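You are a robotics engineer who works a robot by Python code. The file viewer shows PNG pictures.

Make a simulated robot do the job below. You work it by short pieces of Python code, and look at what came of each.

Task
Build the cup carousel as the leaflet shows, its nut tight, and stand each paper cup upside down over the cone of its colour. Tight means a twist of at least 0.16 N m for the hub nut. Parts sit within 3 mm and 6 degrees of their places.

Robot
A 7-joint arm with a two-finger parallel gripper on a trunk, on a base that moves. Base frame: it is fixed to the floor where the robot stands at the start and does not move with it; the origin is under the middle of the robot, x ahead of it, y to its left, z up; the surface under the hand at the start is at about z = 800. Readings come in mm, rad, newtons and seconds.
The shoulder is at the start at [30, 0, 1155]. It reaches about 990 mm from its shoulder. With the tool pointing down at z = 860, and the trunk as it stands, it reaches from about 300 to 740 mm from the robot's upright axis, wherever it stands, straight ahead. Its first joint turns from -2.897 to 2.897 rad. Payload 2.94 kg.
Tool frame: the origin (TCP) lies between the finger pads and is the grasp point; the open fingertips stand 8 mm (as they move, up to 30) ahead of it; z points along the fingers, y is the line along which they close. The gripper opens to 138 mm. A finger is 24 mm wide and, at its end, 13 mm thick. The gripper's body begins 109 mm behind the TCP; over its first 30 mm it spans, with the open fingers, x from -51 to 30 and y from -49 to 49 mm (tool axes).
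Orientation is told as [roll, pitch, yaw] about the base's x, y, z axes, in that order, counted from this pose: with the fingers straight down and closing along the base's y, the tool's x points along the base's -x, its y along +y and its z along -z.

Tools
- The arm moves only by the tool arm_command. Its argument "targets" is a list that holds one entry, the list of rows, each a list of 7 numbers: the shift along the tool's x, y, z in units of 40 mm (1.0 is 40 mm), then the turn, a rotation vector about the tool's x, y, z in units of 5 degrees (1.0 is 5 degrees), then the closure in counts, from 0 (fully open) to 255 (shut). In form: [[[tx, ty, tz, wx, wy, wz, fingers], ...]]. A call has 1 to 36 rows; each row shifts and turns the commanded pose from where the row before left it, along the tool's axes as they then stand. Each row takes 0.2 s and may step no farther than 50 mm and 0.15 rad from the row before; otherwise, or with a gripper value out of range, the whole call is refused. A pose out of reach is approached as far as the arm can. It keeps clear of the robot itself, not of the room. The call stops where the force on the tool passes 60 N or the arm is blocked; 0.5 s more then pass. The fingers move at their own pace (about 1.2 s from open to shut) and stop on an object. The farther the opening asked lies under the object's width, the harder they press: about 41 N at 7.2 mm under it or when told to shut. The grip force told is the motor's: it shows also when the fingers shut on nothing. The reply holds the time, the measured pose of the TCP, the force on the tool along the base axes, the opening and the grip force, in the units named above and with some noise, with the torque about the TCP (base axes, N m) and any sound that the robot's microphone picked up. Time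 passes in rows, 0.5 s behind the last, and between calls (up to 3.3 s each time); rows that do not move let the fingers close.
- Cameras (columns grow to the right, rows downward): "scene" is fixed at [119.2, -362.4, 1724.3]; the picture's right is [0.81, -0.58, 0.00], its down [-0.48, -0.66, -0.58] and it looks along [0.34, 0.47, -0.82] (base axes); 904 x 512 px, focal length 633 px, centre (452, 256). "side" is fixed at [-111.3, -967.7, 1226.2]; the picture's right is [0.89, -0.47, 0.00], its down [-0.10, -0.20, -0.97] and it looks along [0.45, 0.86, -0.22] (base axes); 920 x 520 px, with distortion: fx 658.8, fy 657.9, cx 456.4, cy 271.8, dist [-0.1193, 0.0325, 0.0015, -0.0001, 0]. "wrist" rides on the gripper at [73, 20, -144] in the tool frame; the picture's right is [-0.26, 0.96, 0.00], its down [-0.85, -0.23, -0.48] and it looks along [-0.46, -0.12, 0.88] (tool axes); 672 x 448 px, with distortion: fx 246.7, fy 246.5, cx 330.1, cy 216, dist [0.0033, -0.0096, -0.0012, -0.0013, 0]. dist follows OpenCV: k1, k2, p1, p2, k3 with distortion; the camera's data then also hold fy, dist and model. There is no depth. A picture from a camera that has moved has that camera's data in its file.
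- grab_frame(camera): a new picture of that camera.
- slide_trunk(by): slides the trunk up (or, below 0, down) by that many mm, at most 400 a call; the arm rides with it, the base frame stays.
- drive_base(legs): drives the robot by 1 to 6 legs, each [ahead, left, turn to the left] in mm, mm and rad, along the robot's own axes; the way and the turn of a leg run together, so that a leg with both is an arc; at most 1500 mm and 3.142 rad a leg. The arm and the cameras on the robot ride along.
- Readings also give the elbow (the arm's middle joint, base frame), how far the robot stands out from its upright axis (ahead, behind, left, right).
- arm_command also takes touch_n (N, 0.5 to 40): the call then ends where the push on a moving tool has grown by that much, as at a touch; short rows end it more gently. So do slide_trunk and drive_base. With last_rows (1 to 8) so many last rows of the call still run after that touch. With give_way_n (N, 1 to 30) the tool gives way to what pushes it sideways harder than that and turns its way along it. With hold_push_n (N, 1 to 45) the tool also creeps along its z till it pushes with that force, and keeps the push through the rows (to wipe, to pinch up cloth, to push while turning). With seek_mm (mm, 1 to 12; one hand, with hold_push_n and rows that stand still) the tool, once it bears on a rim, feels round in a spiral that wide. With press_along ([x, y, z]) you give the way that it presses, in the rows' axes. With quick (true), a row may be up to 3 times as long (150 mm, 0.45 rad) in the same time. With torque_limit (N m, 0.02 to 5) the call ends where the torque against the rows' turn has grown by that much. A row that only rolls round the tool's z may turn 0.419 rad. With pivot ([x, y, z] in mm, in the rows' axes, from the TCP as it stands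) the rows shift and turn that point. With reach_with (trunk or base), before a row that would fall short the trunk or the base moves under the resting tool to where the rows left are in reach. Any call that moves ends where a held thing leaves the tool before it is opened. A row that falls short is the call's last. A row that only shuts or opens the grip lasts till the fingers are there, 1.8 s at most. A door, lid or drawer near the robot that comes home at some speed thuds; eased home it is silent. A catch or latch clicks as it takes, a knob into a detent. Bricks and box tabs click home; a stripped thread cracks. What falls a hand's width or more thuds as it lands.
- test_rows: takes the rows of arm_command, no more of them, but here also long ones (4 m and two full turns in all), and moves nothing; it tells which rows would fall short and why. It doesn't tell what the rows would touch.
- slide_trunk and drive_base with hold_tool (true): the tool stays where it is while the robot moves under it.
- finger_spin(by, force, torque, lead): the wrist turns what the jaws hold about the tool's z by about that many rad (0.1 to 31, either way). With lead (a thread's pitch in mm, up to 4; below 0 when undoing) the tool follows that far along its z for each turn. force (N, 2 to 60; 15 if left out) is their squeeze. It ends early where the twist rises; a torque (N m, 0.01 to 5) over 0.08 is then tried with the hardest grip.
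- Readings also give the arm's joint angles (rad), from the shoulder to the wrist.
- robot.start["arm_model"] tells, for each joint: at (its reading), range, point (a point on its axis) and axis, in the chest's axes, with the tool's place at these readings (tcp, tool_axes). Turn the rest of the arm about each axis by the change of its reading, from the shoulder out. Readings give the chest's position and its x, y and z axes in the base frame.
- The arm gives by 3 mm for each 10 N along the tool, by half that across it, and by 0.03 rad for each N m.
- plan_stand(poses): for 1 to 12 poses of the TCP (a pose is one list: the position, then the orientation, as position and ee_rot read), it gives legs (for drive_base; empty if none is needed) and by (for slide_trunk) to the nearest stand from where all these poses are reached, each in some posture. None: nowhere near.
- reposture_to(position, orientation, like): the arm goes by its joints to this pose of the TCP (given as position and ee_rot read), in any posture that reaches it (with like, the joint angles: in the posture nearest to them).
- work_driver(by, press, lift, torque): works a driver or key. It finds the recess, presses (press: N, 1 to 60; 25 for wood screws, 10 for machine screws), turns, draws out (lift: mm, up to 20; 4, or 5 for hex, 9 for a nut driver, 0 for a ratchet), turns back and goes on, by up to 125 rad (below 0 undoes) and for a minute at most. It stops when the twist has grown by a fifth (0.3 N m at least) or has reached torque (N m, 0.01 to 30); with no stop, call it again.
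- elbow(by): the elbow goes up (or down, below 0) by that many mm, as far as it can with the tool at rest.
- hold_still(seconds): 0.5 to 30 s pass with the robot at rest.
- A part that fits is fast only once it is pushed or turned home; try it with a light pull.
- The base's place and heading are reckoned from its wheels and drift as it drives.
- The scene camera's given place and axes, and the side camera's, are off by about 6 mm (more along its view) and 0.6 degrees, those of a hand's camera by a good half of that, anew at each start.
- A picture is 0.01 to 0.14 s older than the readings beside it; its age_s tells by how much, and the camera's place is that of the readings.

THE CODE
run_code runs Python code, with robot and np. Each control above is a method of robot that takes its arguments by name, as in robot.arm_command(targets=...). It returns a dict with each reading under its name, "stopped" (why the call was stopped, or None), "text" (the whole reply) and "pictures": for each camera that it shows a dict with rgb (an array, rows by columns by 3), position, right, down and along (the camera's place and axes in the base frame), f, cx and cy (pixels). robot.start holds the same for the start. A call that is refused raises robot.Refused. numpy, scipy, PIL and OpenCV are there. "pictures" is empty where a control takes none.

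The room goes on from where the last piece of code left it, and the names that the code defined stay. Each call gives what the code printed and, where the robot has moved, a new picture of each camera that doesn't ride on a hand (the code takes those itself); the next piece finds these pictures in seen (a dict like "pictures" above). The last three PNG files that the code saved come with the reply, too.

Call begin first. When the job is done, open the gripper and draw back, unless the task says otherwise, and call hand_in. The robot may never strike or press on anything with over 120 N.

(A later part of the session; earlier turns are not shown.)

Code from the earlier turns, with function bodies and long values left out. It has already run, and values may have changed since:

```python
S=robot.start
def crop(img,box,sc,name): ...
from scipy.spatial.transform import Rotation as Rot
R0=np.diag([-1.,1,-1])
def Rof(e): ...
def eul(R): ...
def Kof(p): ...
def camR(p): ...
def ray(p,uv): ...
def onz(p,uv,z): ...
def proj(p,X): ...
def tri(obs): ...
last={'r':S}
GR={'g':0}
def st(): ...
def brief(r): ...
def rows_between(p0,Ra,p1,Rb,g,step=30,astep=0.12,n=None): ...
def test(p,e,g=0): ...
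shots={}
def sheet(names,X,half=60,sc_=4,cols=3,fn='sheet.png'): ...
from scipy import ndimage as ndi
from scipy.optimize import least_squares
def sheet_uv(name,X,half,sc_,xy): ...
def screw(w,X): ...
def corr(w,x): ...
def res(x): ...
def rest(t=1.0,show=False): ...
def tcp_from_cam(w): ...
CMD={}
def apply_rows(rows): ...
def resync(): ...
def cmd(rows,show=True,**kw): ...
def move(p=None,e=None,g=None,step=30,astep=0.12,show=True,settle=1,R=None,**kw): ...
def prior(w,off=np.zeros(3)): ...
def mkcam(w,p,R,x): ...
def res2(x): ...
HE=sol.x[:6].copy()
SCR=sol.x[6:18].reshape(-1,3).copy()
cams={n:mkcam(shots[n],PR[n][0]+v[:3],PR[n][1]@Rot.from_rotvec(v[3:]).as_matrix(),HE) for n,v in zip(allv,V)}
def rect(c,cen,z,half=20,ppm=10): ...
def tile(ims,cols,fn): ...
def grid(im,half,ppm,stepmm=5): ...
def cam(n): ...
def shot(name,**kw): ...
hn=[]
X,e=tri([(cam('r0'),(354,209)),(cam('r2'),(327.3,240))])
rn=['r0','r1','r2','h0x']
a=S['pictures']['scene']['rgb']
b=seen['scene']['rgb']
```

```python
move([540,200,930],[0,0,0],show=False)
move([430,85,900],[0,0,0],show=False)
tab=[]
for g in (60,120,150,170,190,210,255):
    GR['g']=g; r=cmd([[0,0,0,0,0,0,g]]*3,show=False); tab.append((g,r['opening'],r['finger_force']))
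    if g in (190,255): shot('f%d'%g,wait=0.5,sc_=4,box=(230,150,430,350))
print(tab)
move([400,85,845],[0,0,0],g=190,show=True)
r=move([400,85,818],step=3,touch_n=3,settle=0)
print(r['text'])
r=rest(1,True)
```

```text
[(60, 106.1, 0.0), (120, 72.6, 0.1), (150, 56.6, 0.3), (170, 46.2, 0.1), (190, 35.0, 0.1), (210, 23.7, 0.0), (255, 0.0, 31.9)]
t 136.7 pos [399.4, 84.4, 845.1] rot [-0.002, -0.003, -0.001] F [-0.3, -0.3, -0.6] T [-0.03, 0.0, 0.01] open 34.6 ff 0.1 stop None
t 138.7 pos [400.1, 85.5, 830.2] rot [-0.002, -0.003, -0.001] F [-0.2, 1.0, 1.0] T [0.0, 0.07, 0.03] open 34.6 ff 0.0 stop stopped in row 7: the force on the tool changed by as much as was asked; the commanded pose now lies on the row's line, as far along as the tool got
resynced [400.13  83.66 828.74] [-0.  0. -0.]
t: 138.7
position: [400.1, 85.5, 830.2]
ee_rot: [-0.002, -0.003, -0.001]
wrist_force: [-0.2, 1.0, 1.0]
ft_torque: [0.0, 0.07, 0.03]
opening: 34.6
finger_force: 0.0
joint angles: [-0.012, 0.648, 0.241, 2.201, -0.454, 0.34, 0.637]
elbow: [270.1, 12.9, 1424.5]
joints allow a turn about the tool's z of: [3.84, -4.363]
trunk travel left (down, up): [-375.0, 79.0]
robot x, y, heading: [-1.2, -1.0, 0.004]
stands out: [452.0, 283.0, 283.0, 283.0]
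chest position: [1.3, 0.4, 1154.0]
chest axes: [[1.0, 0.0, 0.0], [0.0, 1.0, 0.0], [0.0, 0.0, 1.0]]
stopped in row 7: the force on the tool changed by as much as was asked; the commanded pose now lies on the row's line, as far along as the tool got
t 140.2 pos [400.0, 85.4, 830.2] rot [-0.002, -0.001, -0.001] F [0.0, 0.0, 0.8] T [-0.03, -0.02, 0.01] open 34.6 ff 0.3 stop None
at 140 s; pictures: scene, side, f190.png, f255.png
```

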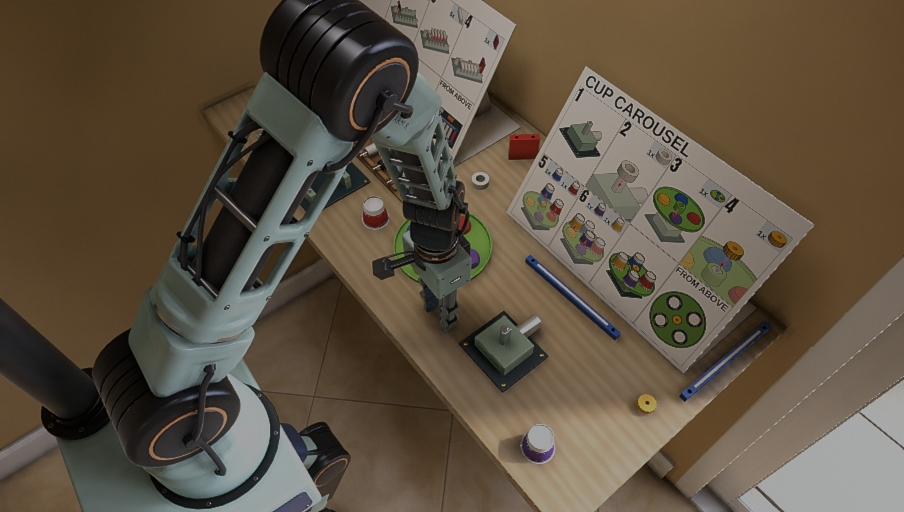

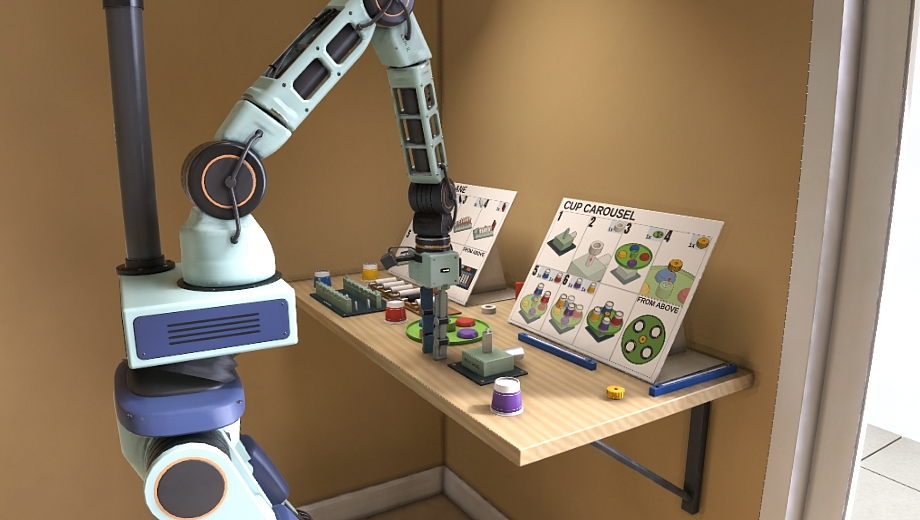

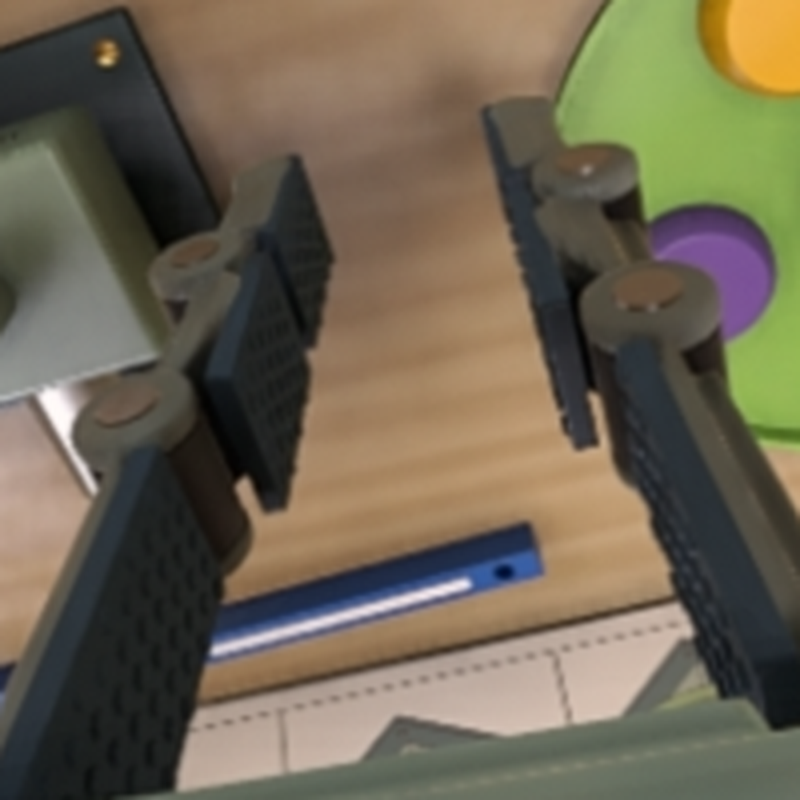

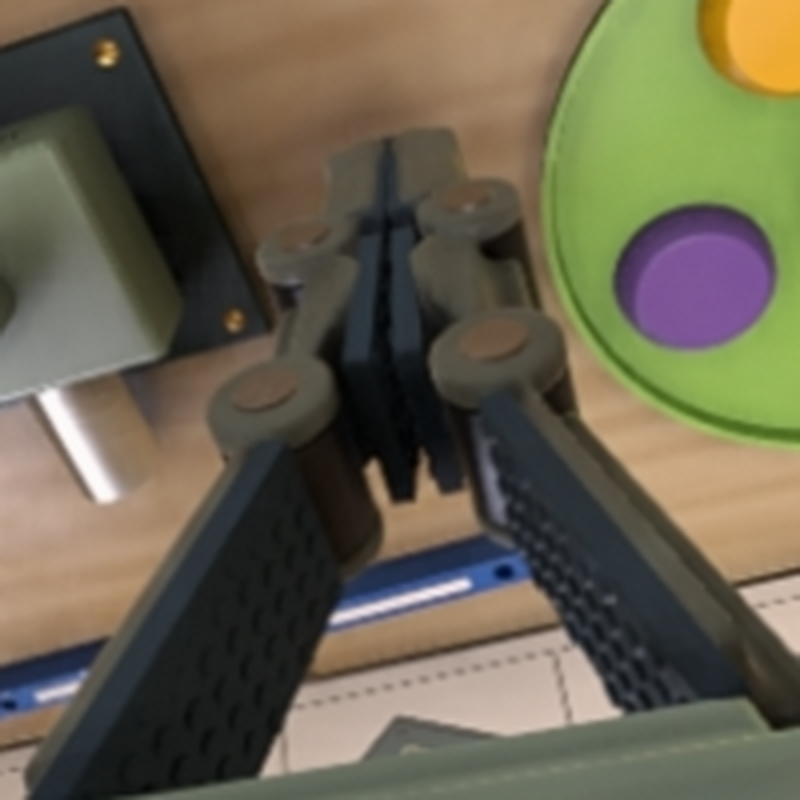

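```python
def est_pose():
    w=robot.grab_frame(camera='wrist')['pictures']['wrist']; pc,Rc=tcp_from_cam(w); pr,Rr=st()
    return (pc+pr)/2,Rot.from_matrix([Rc,Rc,Rr]).mean().as_matrix()
def move(p=None,e=None,g=None,step=30,astep=0.12,show=False,settle=1,R=None,**kw):
    p0,Ra=CMD['p'].copy(),CMD['R'].copy()
    if g is not None: GR['g']=g
    Rb=R if R is not None else (Ra if e is None else Rof(e))
    p=p0 if p is None else np.array(p,float)
    rows=rows_between(p0,Ra,p,Rb,GR['g'],step,astep)
    rows+= [[0,0,0,0,0,0,GR['g']]]*settle
    while rows:
        r=cmd(rows[:36],show=show and len(rows)<=36,**kw); rows=rows[36:]
        if r['stopped']:
            pe,Re=est_pose(); d=p-p0
            if 'touch_n' in kw and np.linalg.norm(d)>0 and np.allclose(Ra,Rb,atol=1e-3) and "row's line" in r['stopped']:
                d/=np.linalg.norm(d); CMD['p']=p0+d*((pe-p0)@d)
            else: CMD['p'],CMD['R']=pe,Re
            print('resynced',CMD['p'],eul(CMD['R']))
            break
    for l in r['text'].split('\n'):
        if 'sound' in l.lower() or 'heard' in l.lower() or 'short' in l.lower(): print('!!',l)
    return r
def grip(g,n=3,show=True):
    GR['g']=g; return cmd([[0,0,0,0,0,0,g]]*n,show=show)
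CMD['p']=np.array([400,85,829.6]); CMD['R']=Rof([0,0,0])
def circfit(c,cen,z,r,dr=2.0,angs=None,sign=0,chan=None,fixr=False,it=2):
    img=c['rgb'].astype(np.float32) if chan is None else chan(c['rgb'].astype(np.float32))[...,None]
    cen=np.array(cen[:2],float)
    angs=np.radians(np.arange(0,360,4) if angs is None else np.array(angs))
    for _ in range(it):
        rs=np.arange(r-dr,r+dr+1e-6,0.1)
        P=np.stack([cen[0]+np.outer(np.cos(angs),rs),cen[1]+np.outer(np.sin(angs),rs),np.full((len(angs),len(rs)),z)],-1)
        uv=proj(c,P.reshape(-1,3))
        v=np.stack([ndi.map_coordinates(img[...,k],[uv[:,1],uv[:,0]],order=3,mode='nearest') for k in range(img.shape[2])],-1).reshape(len(angs),len(rs),-1)
        g=ndi.gaussian_filter1d(v,3,axis=1,order=1,mode='nearest')
        m=np.linalg.norm(g,axis=2) if sign==0 else sign*g.sum(2)
        k=m.argmax(1); ok=(k>1)&(k<len(rs)-2); wt=m.max(1)[ok]; wt=np.sqrt(np.clip(wt/np.median(wt),0,1.2))
        pts=P[np.arange(len(angs)),k][ok,:2]
        s=least_squares(lambda x:wt*(np.linalg.norm(pts-x[:2],axis=1)-(r if fixr else x[2])),np.r_[cen,r],loss='cauchy',f_scale=0.25)
        cen=s.x[:2]; r=r if fixr else s.x[2]
    return np.r_[cen,r,np.median(np.abs(s.fun)),ok.mean()]
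for n in ['r0','r1','r2','h0x']: print(n,circfit(cam(n),[635.5,284],813.5,9,sign=1),circfit(cam(n),[635.5,284],813.5,17.2,sign=-1))
move([400,85,920],g=150)
move([600,270,920]); move([635.5,284,865]); shot('r3',sc_=4,box=(230,100,430,300))
print(circfit(cam('r3'),[635.5,284],813.5,9,sign=1)); brief(last['r']); print(est_pose()[0])
```

```text
r0 [635.54 283.94   9.14   0.1    1.  ] [635.35 284.02  17.06   0.1    1.  ]
r1 [635.25 283.78   9.15   0.08   1.  ] [635.18 283.85  17.05   0.09   1.  ]
r2 [636.19 283.92   9.15   0.09   1.  ] [636.19 283.98  16.99   0.1    1.  ]
h0x [636.57 284.42   9.02   0.13   1.  ] [636.44 284.29  17.23   0.14   1.  ]
[636.18 285.07   9.27   0.02   1.  ]
t 146.1 pos [635.6, 285.5, 863.7] rot [-0.002, -0.003, -0.001] F [-0.5, 0.1, 0.0] T [0.01, 0.03, 0.03] open 56.9 ff 0.1 stop None
[635.71 285.49 864.  ]
at 146 s; pictures: scene, side, r3.png
```

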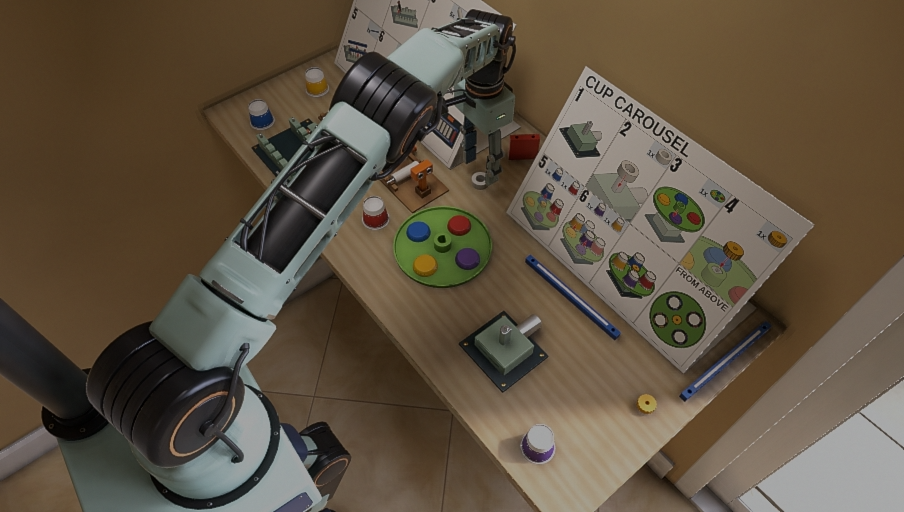

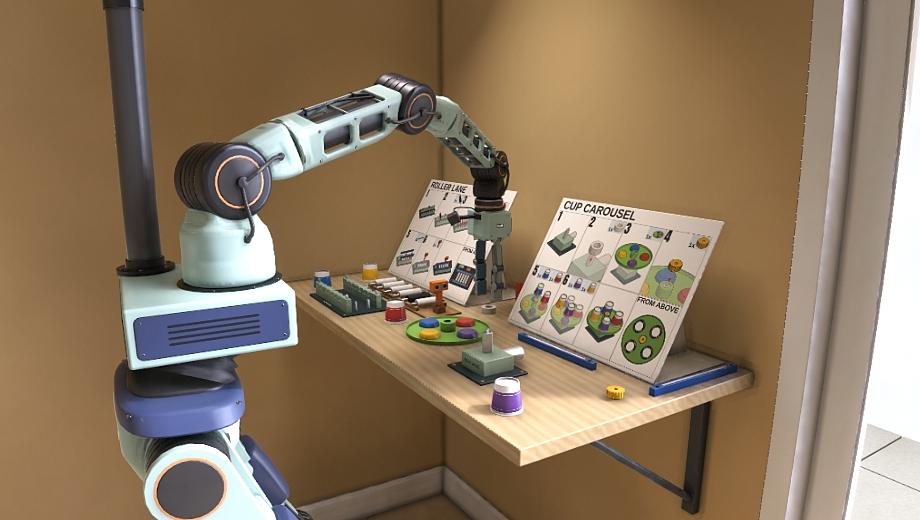

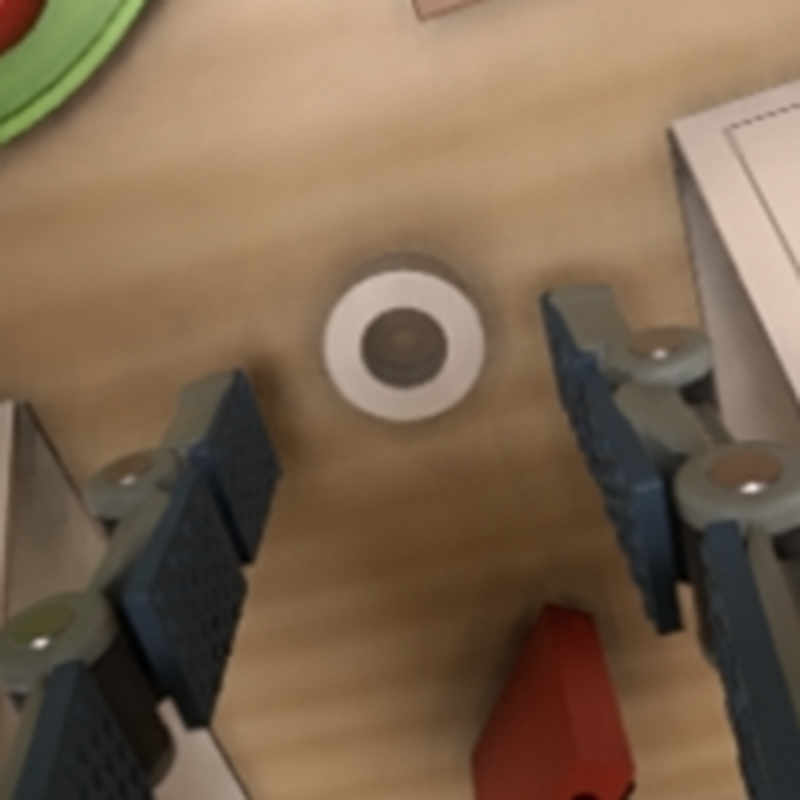

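```python
move([635.8,283.6,832.5],step=6,touch_n=4,show=True)
shot('r4',sc_=4,box=(230,100,430,300),wait=0.5)
grip(180); grip(200)
shot('r5',sc_=4,box=(230,100,430,300),wait=0.5)
move([635.8,283.6,850],step=8,show=True)
move([600,260,930],show=True)
shot('r6',sc_=4,box=(230,100,430,300))
```

```text
t 148.0 pos [634.2, 283.6, 830.7] rot [-0.002, -0.001, -0.001] F [-0.3, -0.4, -0.4] T [-0.02, -0.03, -0.01] open 56.9 ff 0.0 stop None
t 149.4 pos [634.3, 283.6, 831.0] rot [-0.002, -0.001, -0.001] F [-0.6, 0.7, 0.3] T [0.0, -0.03, 0.03] open 40.4 ff 0.0 stop None
t 150.6 pos [634.3, 283.6, 830.9] rot [-0.002, -0.001, -0.001] F [0.3, -0.5, -0.8] T [0.02, 0.0, -0.01] open 33.6 ff 16.1 stop None
t 152.2 pos [634.1, 283.4, 848.0] rot [-0.002, -0.001, -0.001] F [0.2, -0.1, -0.6] T [-0.03, -0.01, -0.02] open 33.6 ff 15.7 stop None
t 153.6 pos [600.1, 259.3, 929.3] rot [-0.002, -0.001, -0.001] F [0.3, -0.3, 0.1] T [-0.01, -0.01, 0.04] open 33.6 ff 15.7 stop None
at 155 s; pictures: scene, side, r4.png, r5.png, r6.png
```

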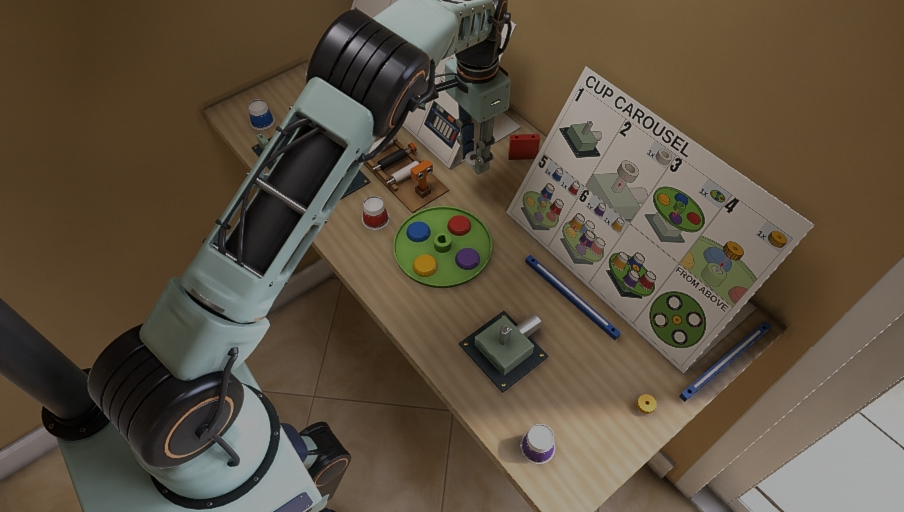

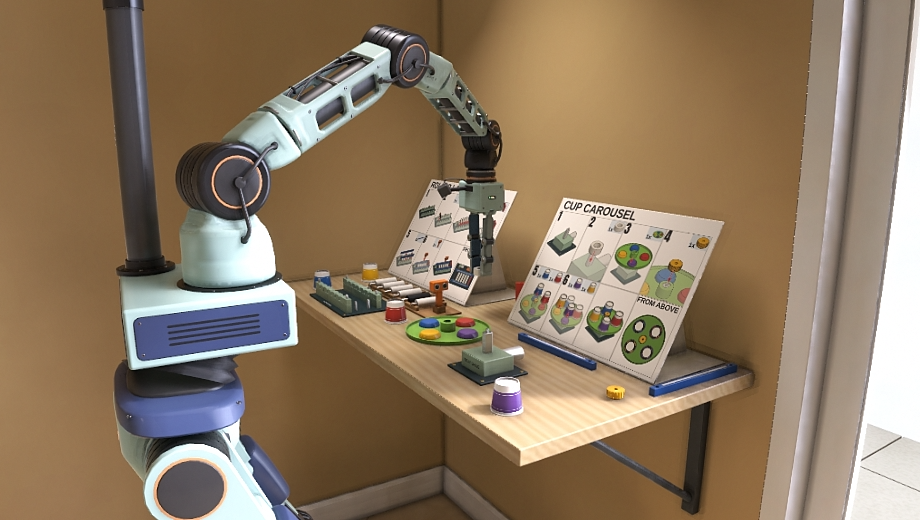

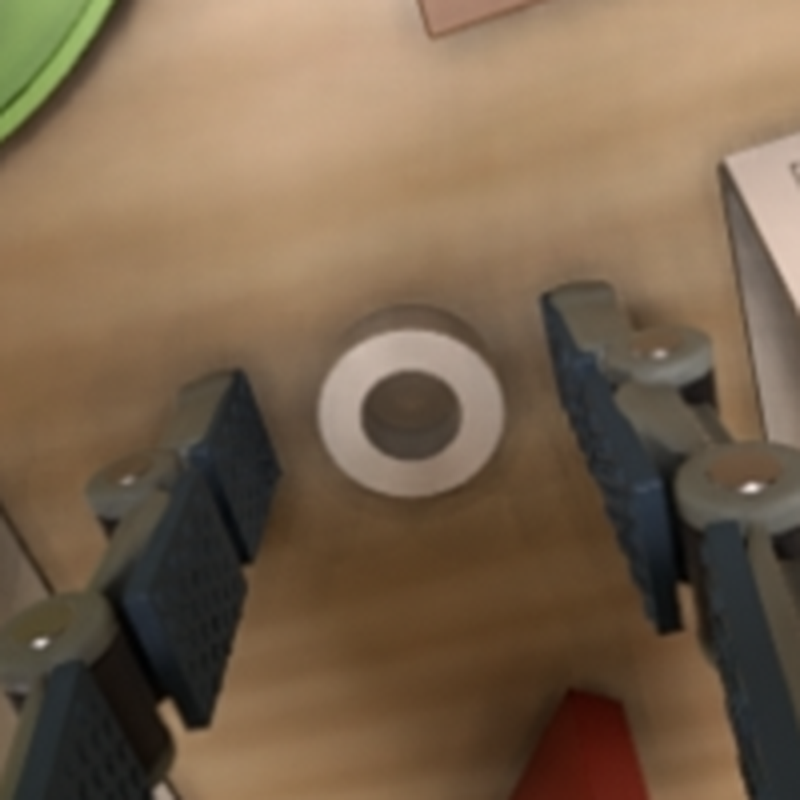

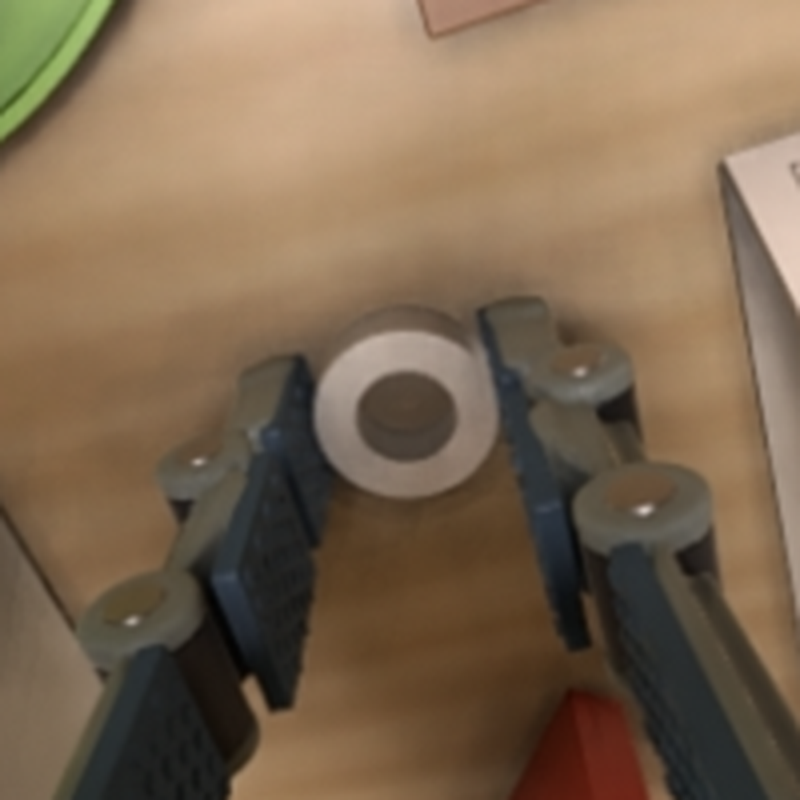

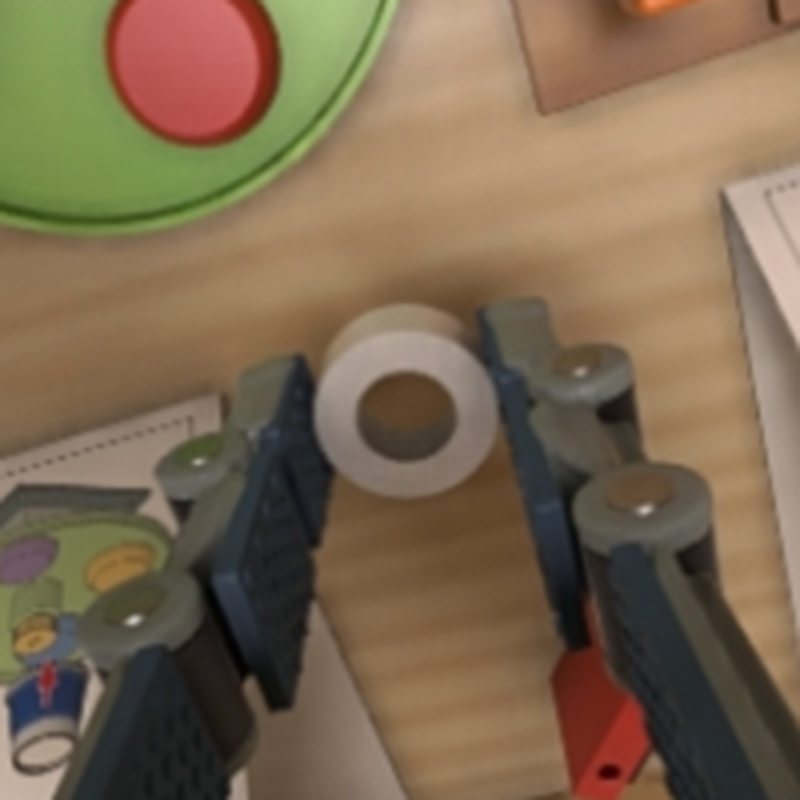

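```python
def toolcam(n): return mkcam(shots[n],np.zeros(3),R0,HE)
for n in ['r4','r5','r6']: print(n,circfit(toolcam(n),[0,0],-17.8,9.15,sign=1))
SH=np.array([448.95,-26.7])
for n in ['c0','c4','c8','c3','c7','d6','d10']: 
    print(n,circfit(cams[n],SH,869.5,8.5,dr=1.5,angs=np.arange(-15,200,4),sign=-1))
def loc(n,lm=None,verbose=True):
    w=shots[n]; p,R=prior(w); c0=mkcam(w,p,R,HE)
    ob=[(X,screw(c0,X)) for X in SCR]; ob=[(X,uv) for X,uv in ob if uv is not None and np.linalg.norm(uv-proj(c0,X)[0])<4]
    def f(v):
        c=mkcam(w,p+v[:3],R@Rot.from_rotvec(v[3:]).as_matrix(),HE)
        return np.r_[np.ravel([(proj(c,X)[0]-uv)/0.15 for X,uv in ob]),v/np.r_[.6,.6,.6,.001,.001,.001]]
    s=least_squares(f,np.zeros(6),x_scale=[1,1,1,.003,.003,.003],loss='soft_l1',f_scale=2); v=s.x
    p=p+v[:3];R=R@Rot.from_rotvec(v[3:]).as_matrix(); cams[n]=mkcam(w,p,R,HE)
    if verbose: print('loc',n,len(ob),'tcp',p,'e',eul(R)*1000,'res',np.abs(s.fun[:-6]).max()*.15 if ob else None)
    return p,R
move([449,-26.7,945]); move([449,-26.7,915],step=10)
shot('r7',sc_=4,box=(230,100,430,300)); p,R=loc('r7')
o=circfit(toolcam('r6'),[0,0],-17.8,9.15,sign=1); RT=R0@np.array([o[0],o[1],-31.5])
print('ring bottom centre',p+R@RT)
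```

```text
r4 [0.94 1.29 9.29 0.04 1.  ]
r5 [0.92 0.38 9.31 0.01 1.  ]
r6 [0.92 0.38 9.29 0.01 1.  ]
c0 [449.01 -26.99   8.35   0.1    1.  ]
c4 [448.85 -26.83   8.13   0.08   1.  ]
c8 [448.88 -26.81   8.22   0.1    1.  ]
c3 [448.68 -26.84   8.18   0.1    1.  ]
c7 [448.81 -27.     8.03   0.08   1.  ]
d6 [448.75 -26.65   8.1    0.09   1.  ]
d10 [448.51 -26.81   8.26   0.1    1.  ]
loc r7 2 tcp [448.82 -27.8  915.94] e [-6.9   3.52 -1.68] res 0.07384643372378719
ring bottom centre [449.63 -27.64 884.44]
at 160 s; pictures: scene, side, r7.png
```

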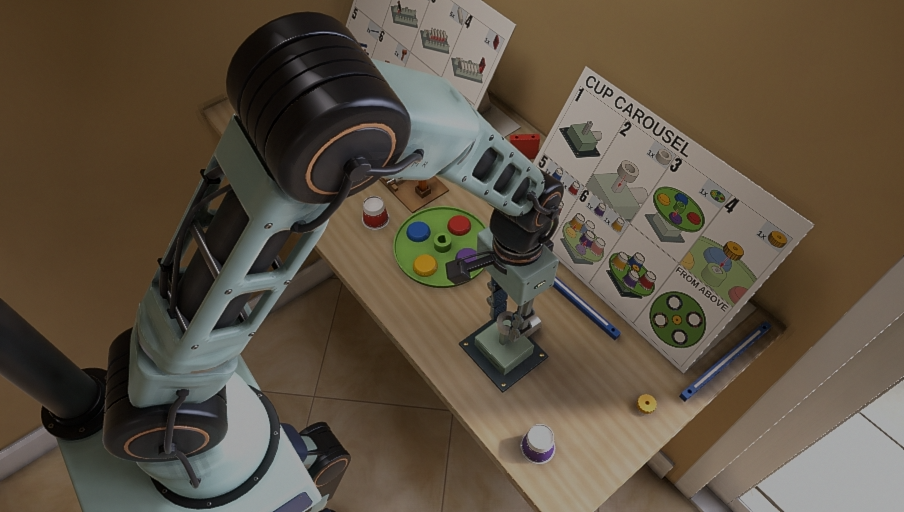

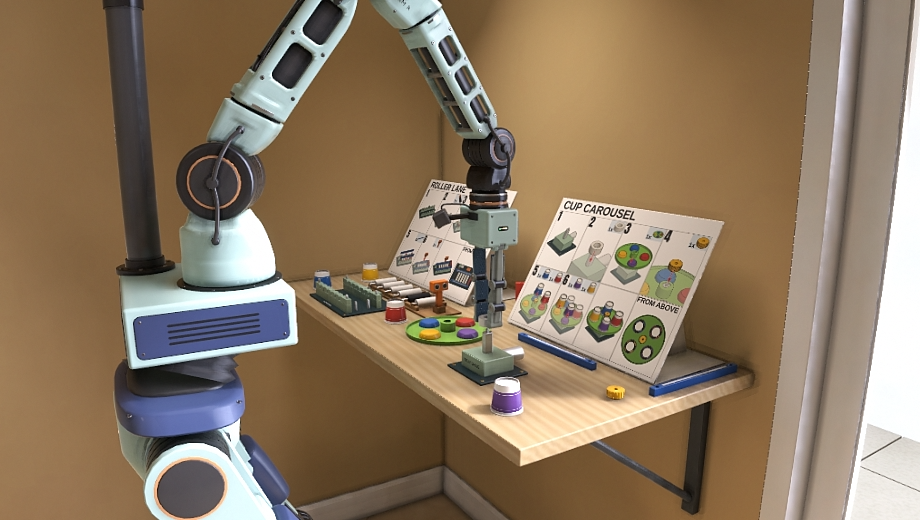

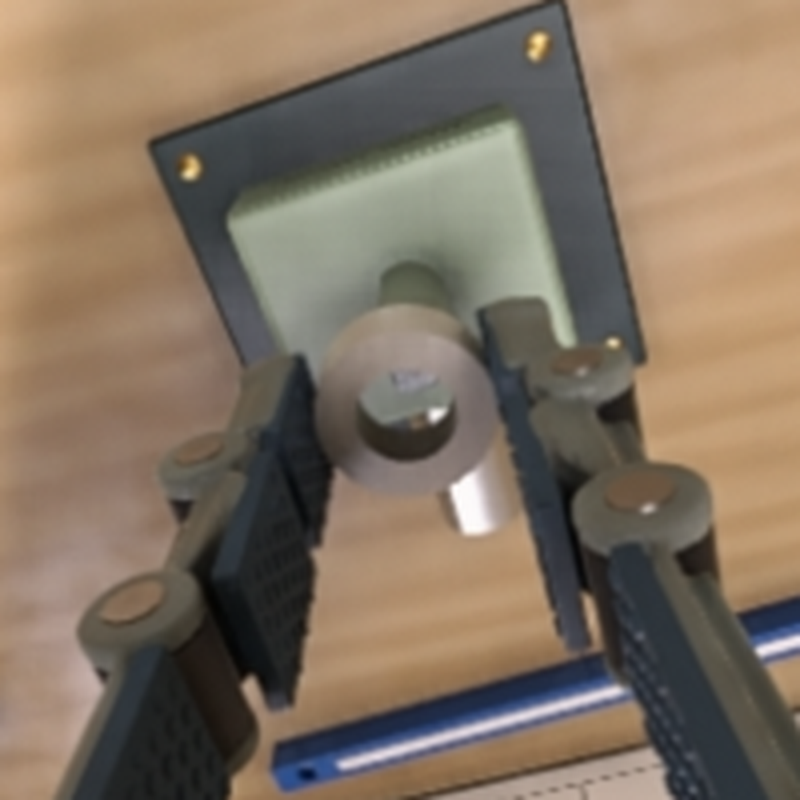

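```python
SH=np.array([448.8,-26.8])
move([448.2,-25.9,904],step=5,touch_n=3)
shot('r8',sc_=4,box=(230,100,430,300)); p,R=loc('r8'); print('ring bottom centre',p+R@RT)
d=SH-(p+R@RT)[:2]; print(d)
q=CMD['p']+np.r_[d,0]; move(q)
r=move([q[0],q[1],885],step=2.5,touch_n=3,show=True)
shot('r9',sc_=4,box=(230,100,430,300)); p,R=loc('r9'); print('ring bottom centre',p+R@RT); brief(last['r'])
```

```text
loc r8 2 tcp [447.21 -27.15 904.82] e [-4.97  2.43 -2.51] res 0.05665972382801954
ring bottom centre [448.06 -26.92 873.31]
[0.74 0.12]
t 164.1 pos [447.9, -27.0, 884.4] rot [-0.006, 0.003, -0.001] F [-0.4, -0.7, -0.8] T [-0.03, 0.0, -0.01] open 33.6 ff 15.1 stop None
loc r9 2 tcp [448.03 -26.5  884.78] e [-5.78  2.21 -2.1 ] res 0.03863646127683751
ring bottom centre [448.88 -26.3  853.28]
t 165.1 pos [447.9, -27.0, 884.5] rot [-0.006, 0.003, -0.001] F [-0.3, 0.3, -0.1] T [0.01, 0.01, -0.03] open 33.6 ff 15.6 stop None
at 165 s; pictures: scene, side, r8.png, r9.png
```

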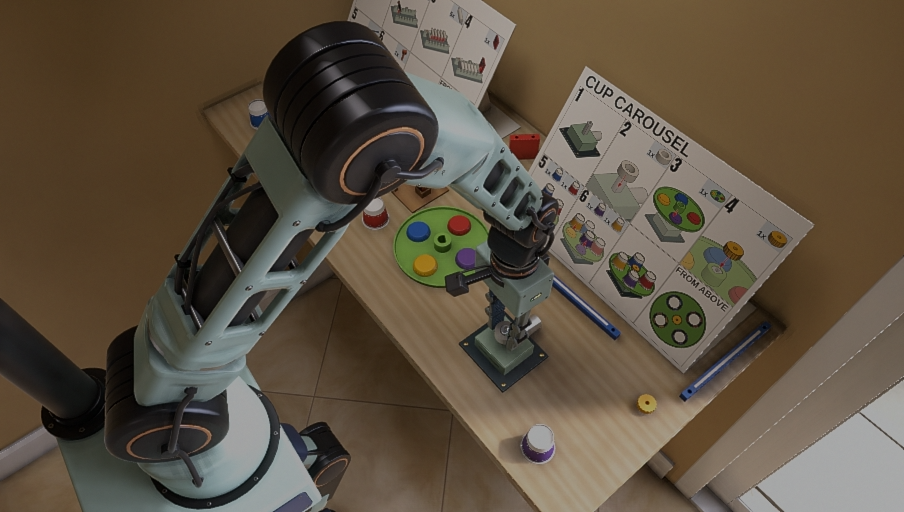

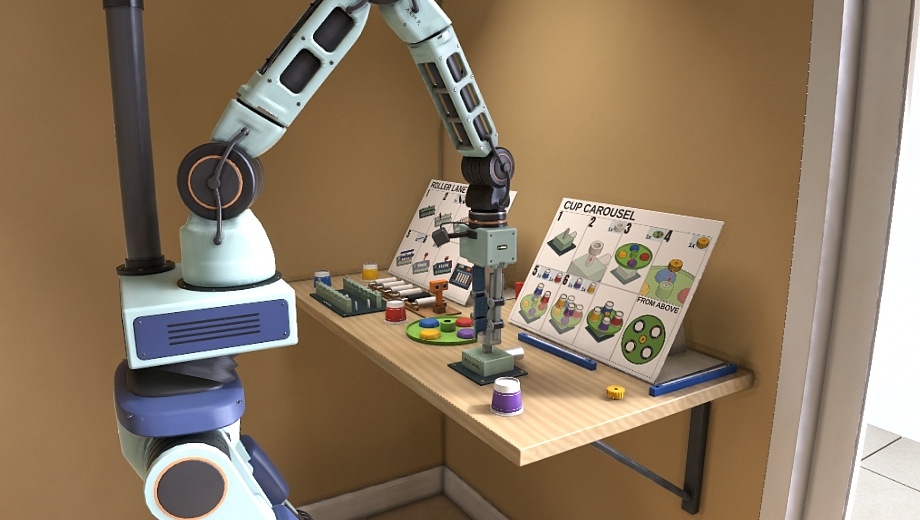

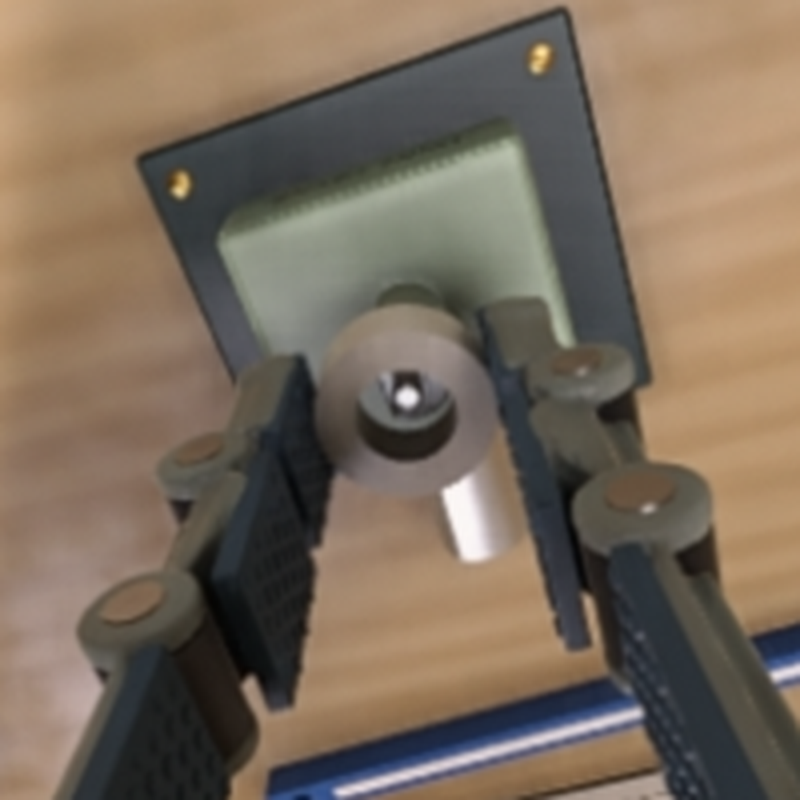

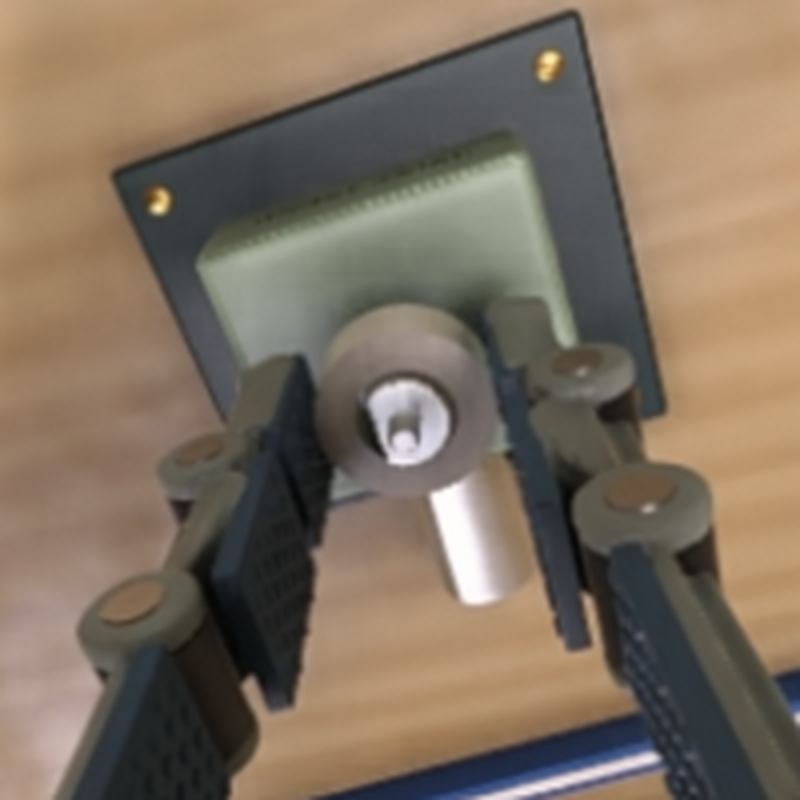

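```python
r=move([q[0],q[1],858],step=2.5,touch_n=3,show=True)
shot('r10',sc_=4,box=(230,100,430,300)); p,R=loc('r10'); print('ring bottom centre',p+R@RT); brief(last['r'])
if r['stopped'] and p[2]<870:
    grip(170)
    move([q[0],q[1],930],step=15)
    shot('r11',sc_=4,box=(230,60,430,260)); loc('r11')
```

```text
t 167.6 pos [447.8, -27.7, 866.1] rot [-0.006, 0.003, -0.001] F [-0.1, -0.8, 0.2] T [0.04, 0.01, 0.04] open 33.6 ff 15.6 stop stopped in row 10: the force on the tool changed by as much as was asked; the commanded pose now lies on the row's line, as far along as the tool got
resynced [448.94 -25.78 865.38] [0. 0. 0.]
loc r10 3 tcp [448.18 -27.03 864.92] e [-5.88  1.68 -2.51] res 0.1534081719300957
ring bottom centre [449.04 -26.83 833.42]
t 168.6 pos [447.8, -27.7, 866.1] rot [-0.006, 0.003, -0.001] F [-0.3, 0.6, 0.2] T [0.0, -0.01, -0.04] open 33.6 ff 15.8 stop None
t 169.5 pos [447.9, -27.4, 866.2] rot [-0.006, 0.003, -0.001] F [-0.7, 0.4, 0.0] T [0.05, -0.01, 0.0] open 46.0 ff 0.0 stop None
loc r11 3 tcp [448.96 -25.9  929.35] e [-5.99  2.37 -2.5 ] res 0.06636333072191292
at 172 s; pictures: scene, side, r10.png, r11.png
```

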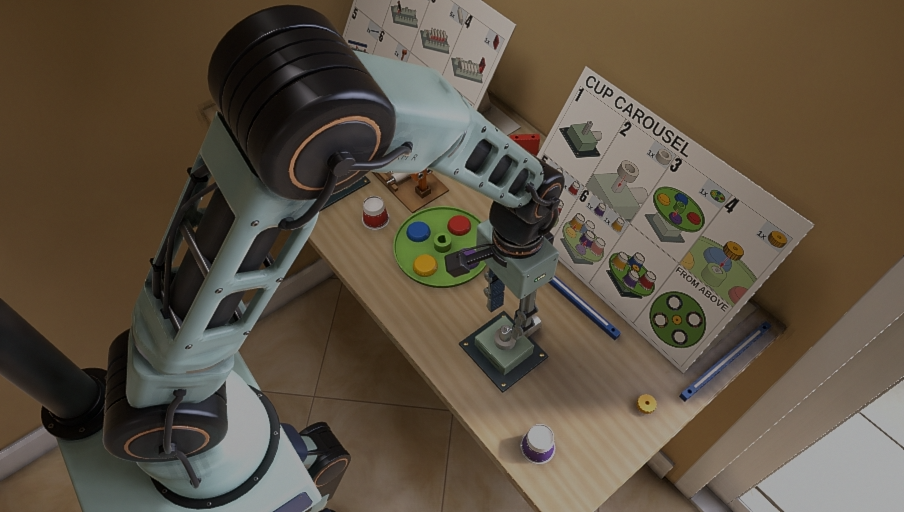

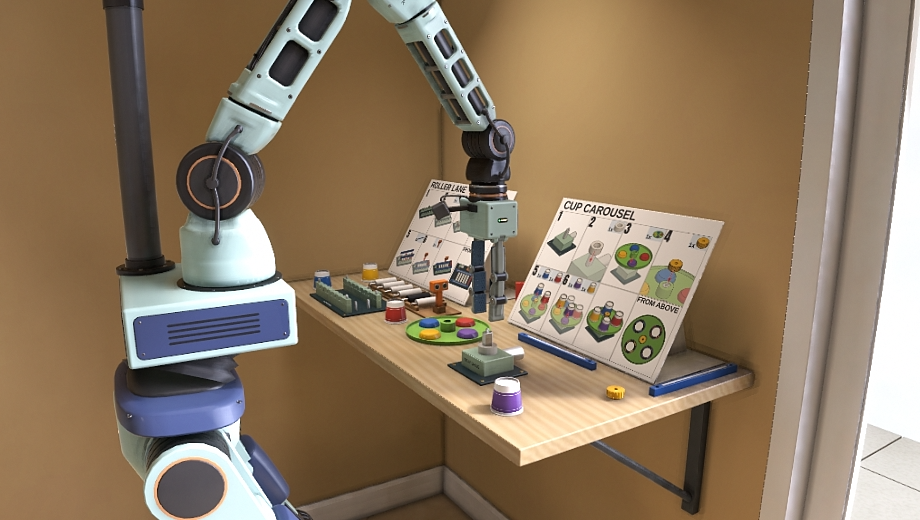

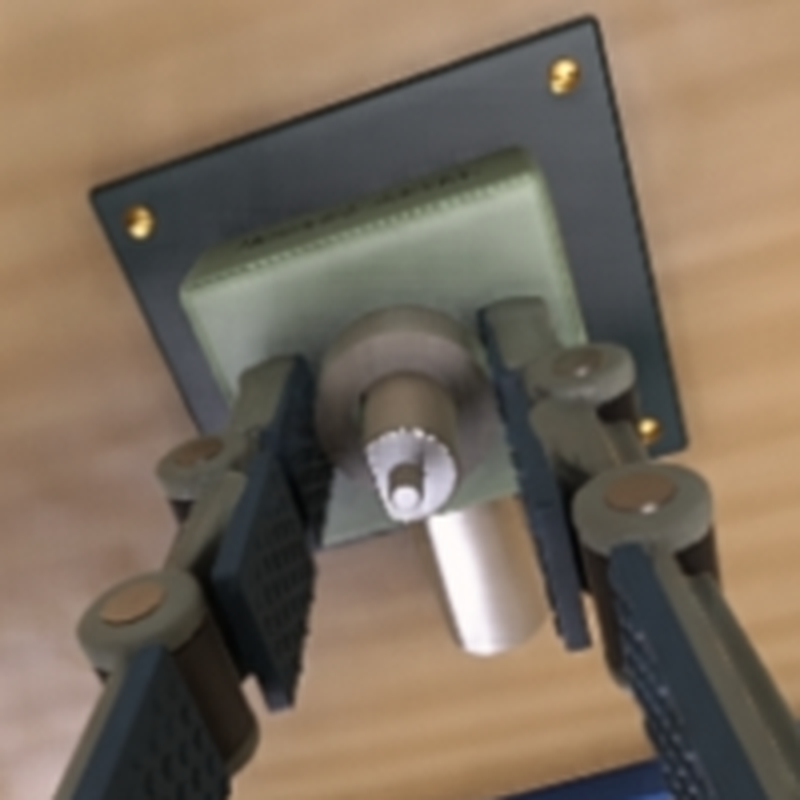

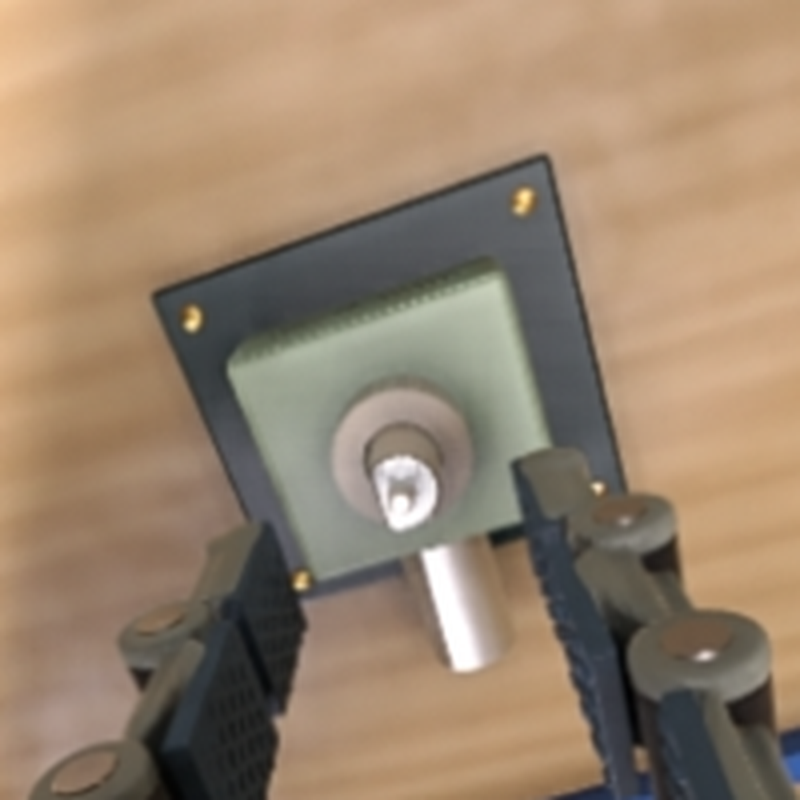

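```python
def flatfit(c,cen,z,ang,dist,half=4.5,dr=1.5,sign=1):
    # ang: direction of the outward normal (deg)
    img=c['rgb'].astype(np.float32).sum(2)
    for _ in range(2):
        n=np.array([np.cos(np.radians(ang)),np.sin(np.radians(ang))]); t=np.array([-n[1],n[0]])
        ts=np.arange(-half,half+.01,0.25); ds=np.arange(dist-dr,dist+dr,0.05)
        P=np.array(cen[:2])+ts[:,None,None]*t+ds[None,:,None]*n
        uv=proj(c,np.c_[P.reshape(-1,2),np.full(P.size//2,z)])
        v=ndi.map_coordinates(img,[uv[:,1],uv[:,0]],order=3).reshape(len(ts),-1)
        g=sign*ndi.gaussian_filter1d(v,6,axis=1,order=1,mode='nearest'); d=ds[g.argmax(1)]
        a,b=np.polyfit(ts,d,1); ang=ang-np.degrees(np.arctan(a)); dist=b
    return np.array([ang,dist,np.std(d-a*ts-b)])
print('shaft'); A=[]
for n in ['c0','c4','c8','c3','c7','c9','d6','d10','d0','d5','d8','d12','r11']:
    f=flatfit(cams[n],SH,869.5,-87,4.8,sign=-1); A.append(f); print(n,f)
print(np.median(A,0))
print('hub'); A=[]
for n in hn+['r0','r1','r2','h0x']:
    c=cam(n); o=circfit(c,[487.6,200.8],823.5,8.8,dr=2,angs=np.arange(40,275,4),sign=1); f=flatfit(c,o,823.5,-24,5.3,sign=1); A.append(np.r_[o[:3],f]); print(n,o,f)
print(np.median(A,0))
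tile([grid(rect(cam(n),[487.6,200.8],z,100,3),100,3,10) for z in (812,) for n in ['h1','r0','h0x','r1']],2,'t2.png')
```

```text
shaft
c0 [-86.47   4.67   0.07]
c4 [-87.32   4.54   0.07]
c8 [-86.76   4.25   0.05]
c3 [-88.45   4.75   0.09]
c7 [-86.19   4.67   0.1 ]
c9 [-86.33   4.58   0.13]
d6 [-86.1    4.44   0.06]
d10 [-86.93   4.56   0.1 ]
d0 [-88.64   4.7    0.07]
d5 [-88.14   4.85   0.08]
d8 [-85.93   4.56   0.11]
d12 [-87.13   4.53   0.07]
r11 [-90.76   4.64   0.07]
[-86.93   4.58   0.07]
hub
h0 [487.73 201.17   8.94   0.01   1.  ] [-23.83   5.81   0.08]
h1 [487.5  201.12   9.16   0.02   1.  ] [-23.93   5.71   0.05]
h2 [487.73 201.22   8.95   0.1    1.  ] [-24.72   5.59   0.06]
h3 [487.89 200.52   9.02   0.02   1.  ] [-24.62   5.72   0.04]
h4 [488.21 200.9    8.89   0.     1.  ] [-24.89   5.58   0.07]
r0 [487.79 200.76   9.15   0.02   1.  ] [-26.03   5.49   0.08]
r1 [487.55 200.46   9.11   0.01   1.  ] [-26.71   5.57   0.06]
r2 [488.59 200.71   9.09   0.01   1.  ] [-24.84   5.63   0.04]
h0x [488.23 200.9    8.89   0.     1.  ] [-24.79   5.57   0.06]
[487.79 200.9    9.02 -24.79   5.59   0.06]
at 172 s; pictures: t2.png
```

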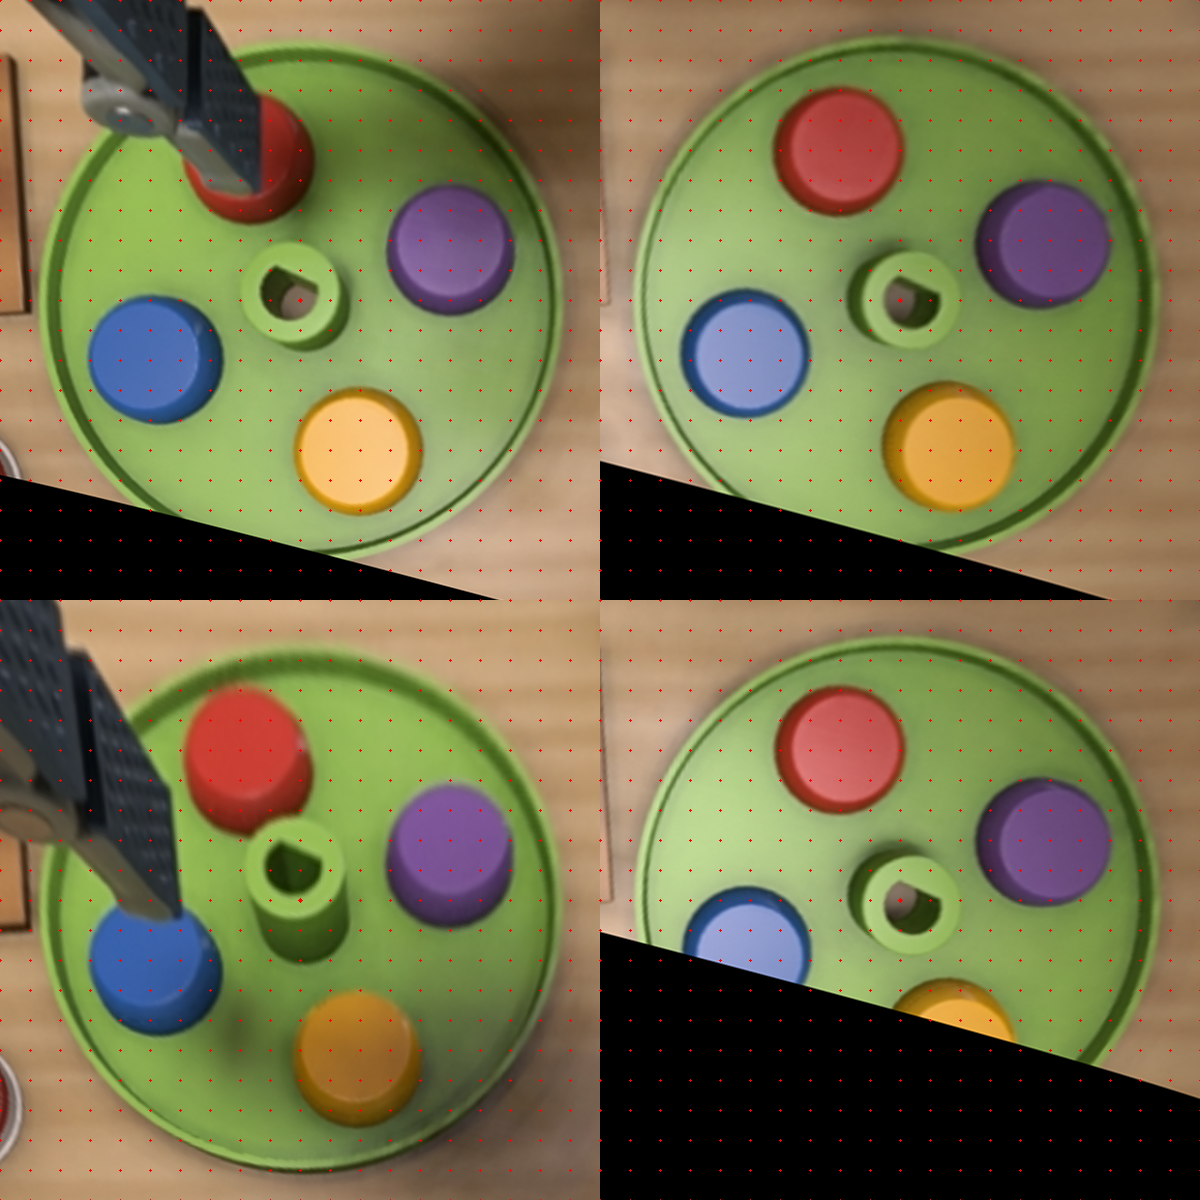

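```python
HUB=np.array([487.8,200.9])
for z in (813,815,817):
  for nm,a in (('red',20.2),('blue',110.2),('yellow',200.2),('purple',-69.8)):
    c0=HUB+52.5*np.array([np.cos(np.radians(a)),np.sin(np.radians(a))])
    if nm in('yellow','purple'): print(z,nm,[circfit(cam(n),c0,z,17.5,dr=1.8)[:4] for n in ['h1','r0','h0x']])
move([470,90,940],g=160); move([*HUB,900],[0,0,np.radians(65.2)]); move([*HUB,870])
shot('h5',sc_=3,box=(180,50,480,350))
c=cam('h5'); o=circfit(c,HUB,823.5,8.8,dr=2,angs=np.arange(40,275,4),sign=1); print(o,flatfit(c,o,823.5,-24,5.3,sign=1)); print(prior(shots['h5'])[0],CMD['p'])
```

```text
813 yellow [array([437.21, 182.42,  17.71,   0.06]), array([437.16, 181.95,  17.94,   0.06]), array([438.15, 182.02,  18.32,   0.18])]
813 purple [array([506.44, 150.66,  17.71,   0.09]), array([506.49, 149.69,  18.22,   0.19]), array([507.14, 150.19,  18.18,   0.17])]
815 yellow [array([437.23, 182.08,  17.53,   0.04]), array([437.58, 182.76,  17.8 ,   0.09]), array([436.96, 181.83,  18.13,   0.19])]
815 purple [array([505.78, 150.63,  17.53,   0.08]), array([506.39, 150.56,  18.21,   0.2 ]), array([505.21, 150.39,  17.96,   0.17])]
817 yellow [array([437.25, 181.74,  17.36,   0.04]), array([438.  , 183.57,  17.67,   0.08]), array([435.88, 181.77,  17.92,   0.18])]
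817 purple [array([505.12, 150.62,  17.36,   0.08]), array([506.26, 151.43,  18.25,   0.23]), array([503.33, 150.63,  17.77,   0.14])]
[488.17 201.02   9.02   0.05   1.  ] [-23.39   5.83   0.11]
[487.61 199.53 869.05] [487.8 200.9 870. ]
at 177 s; pictures: scene, side, h5.png
```

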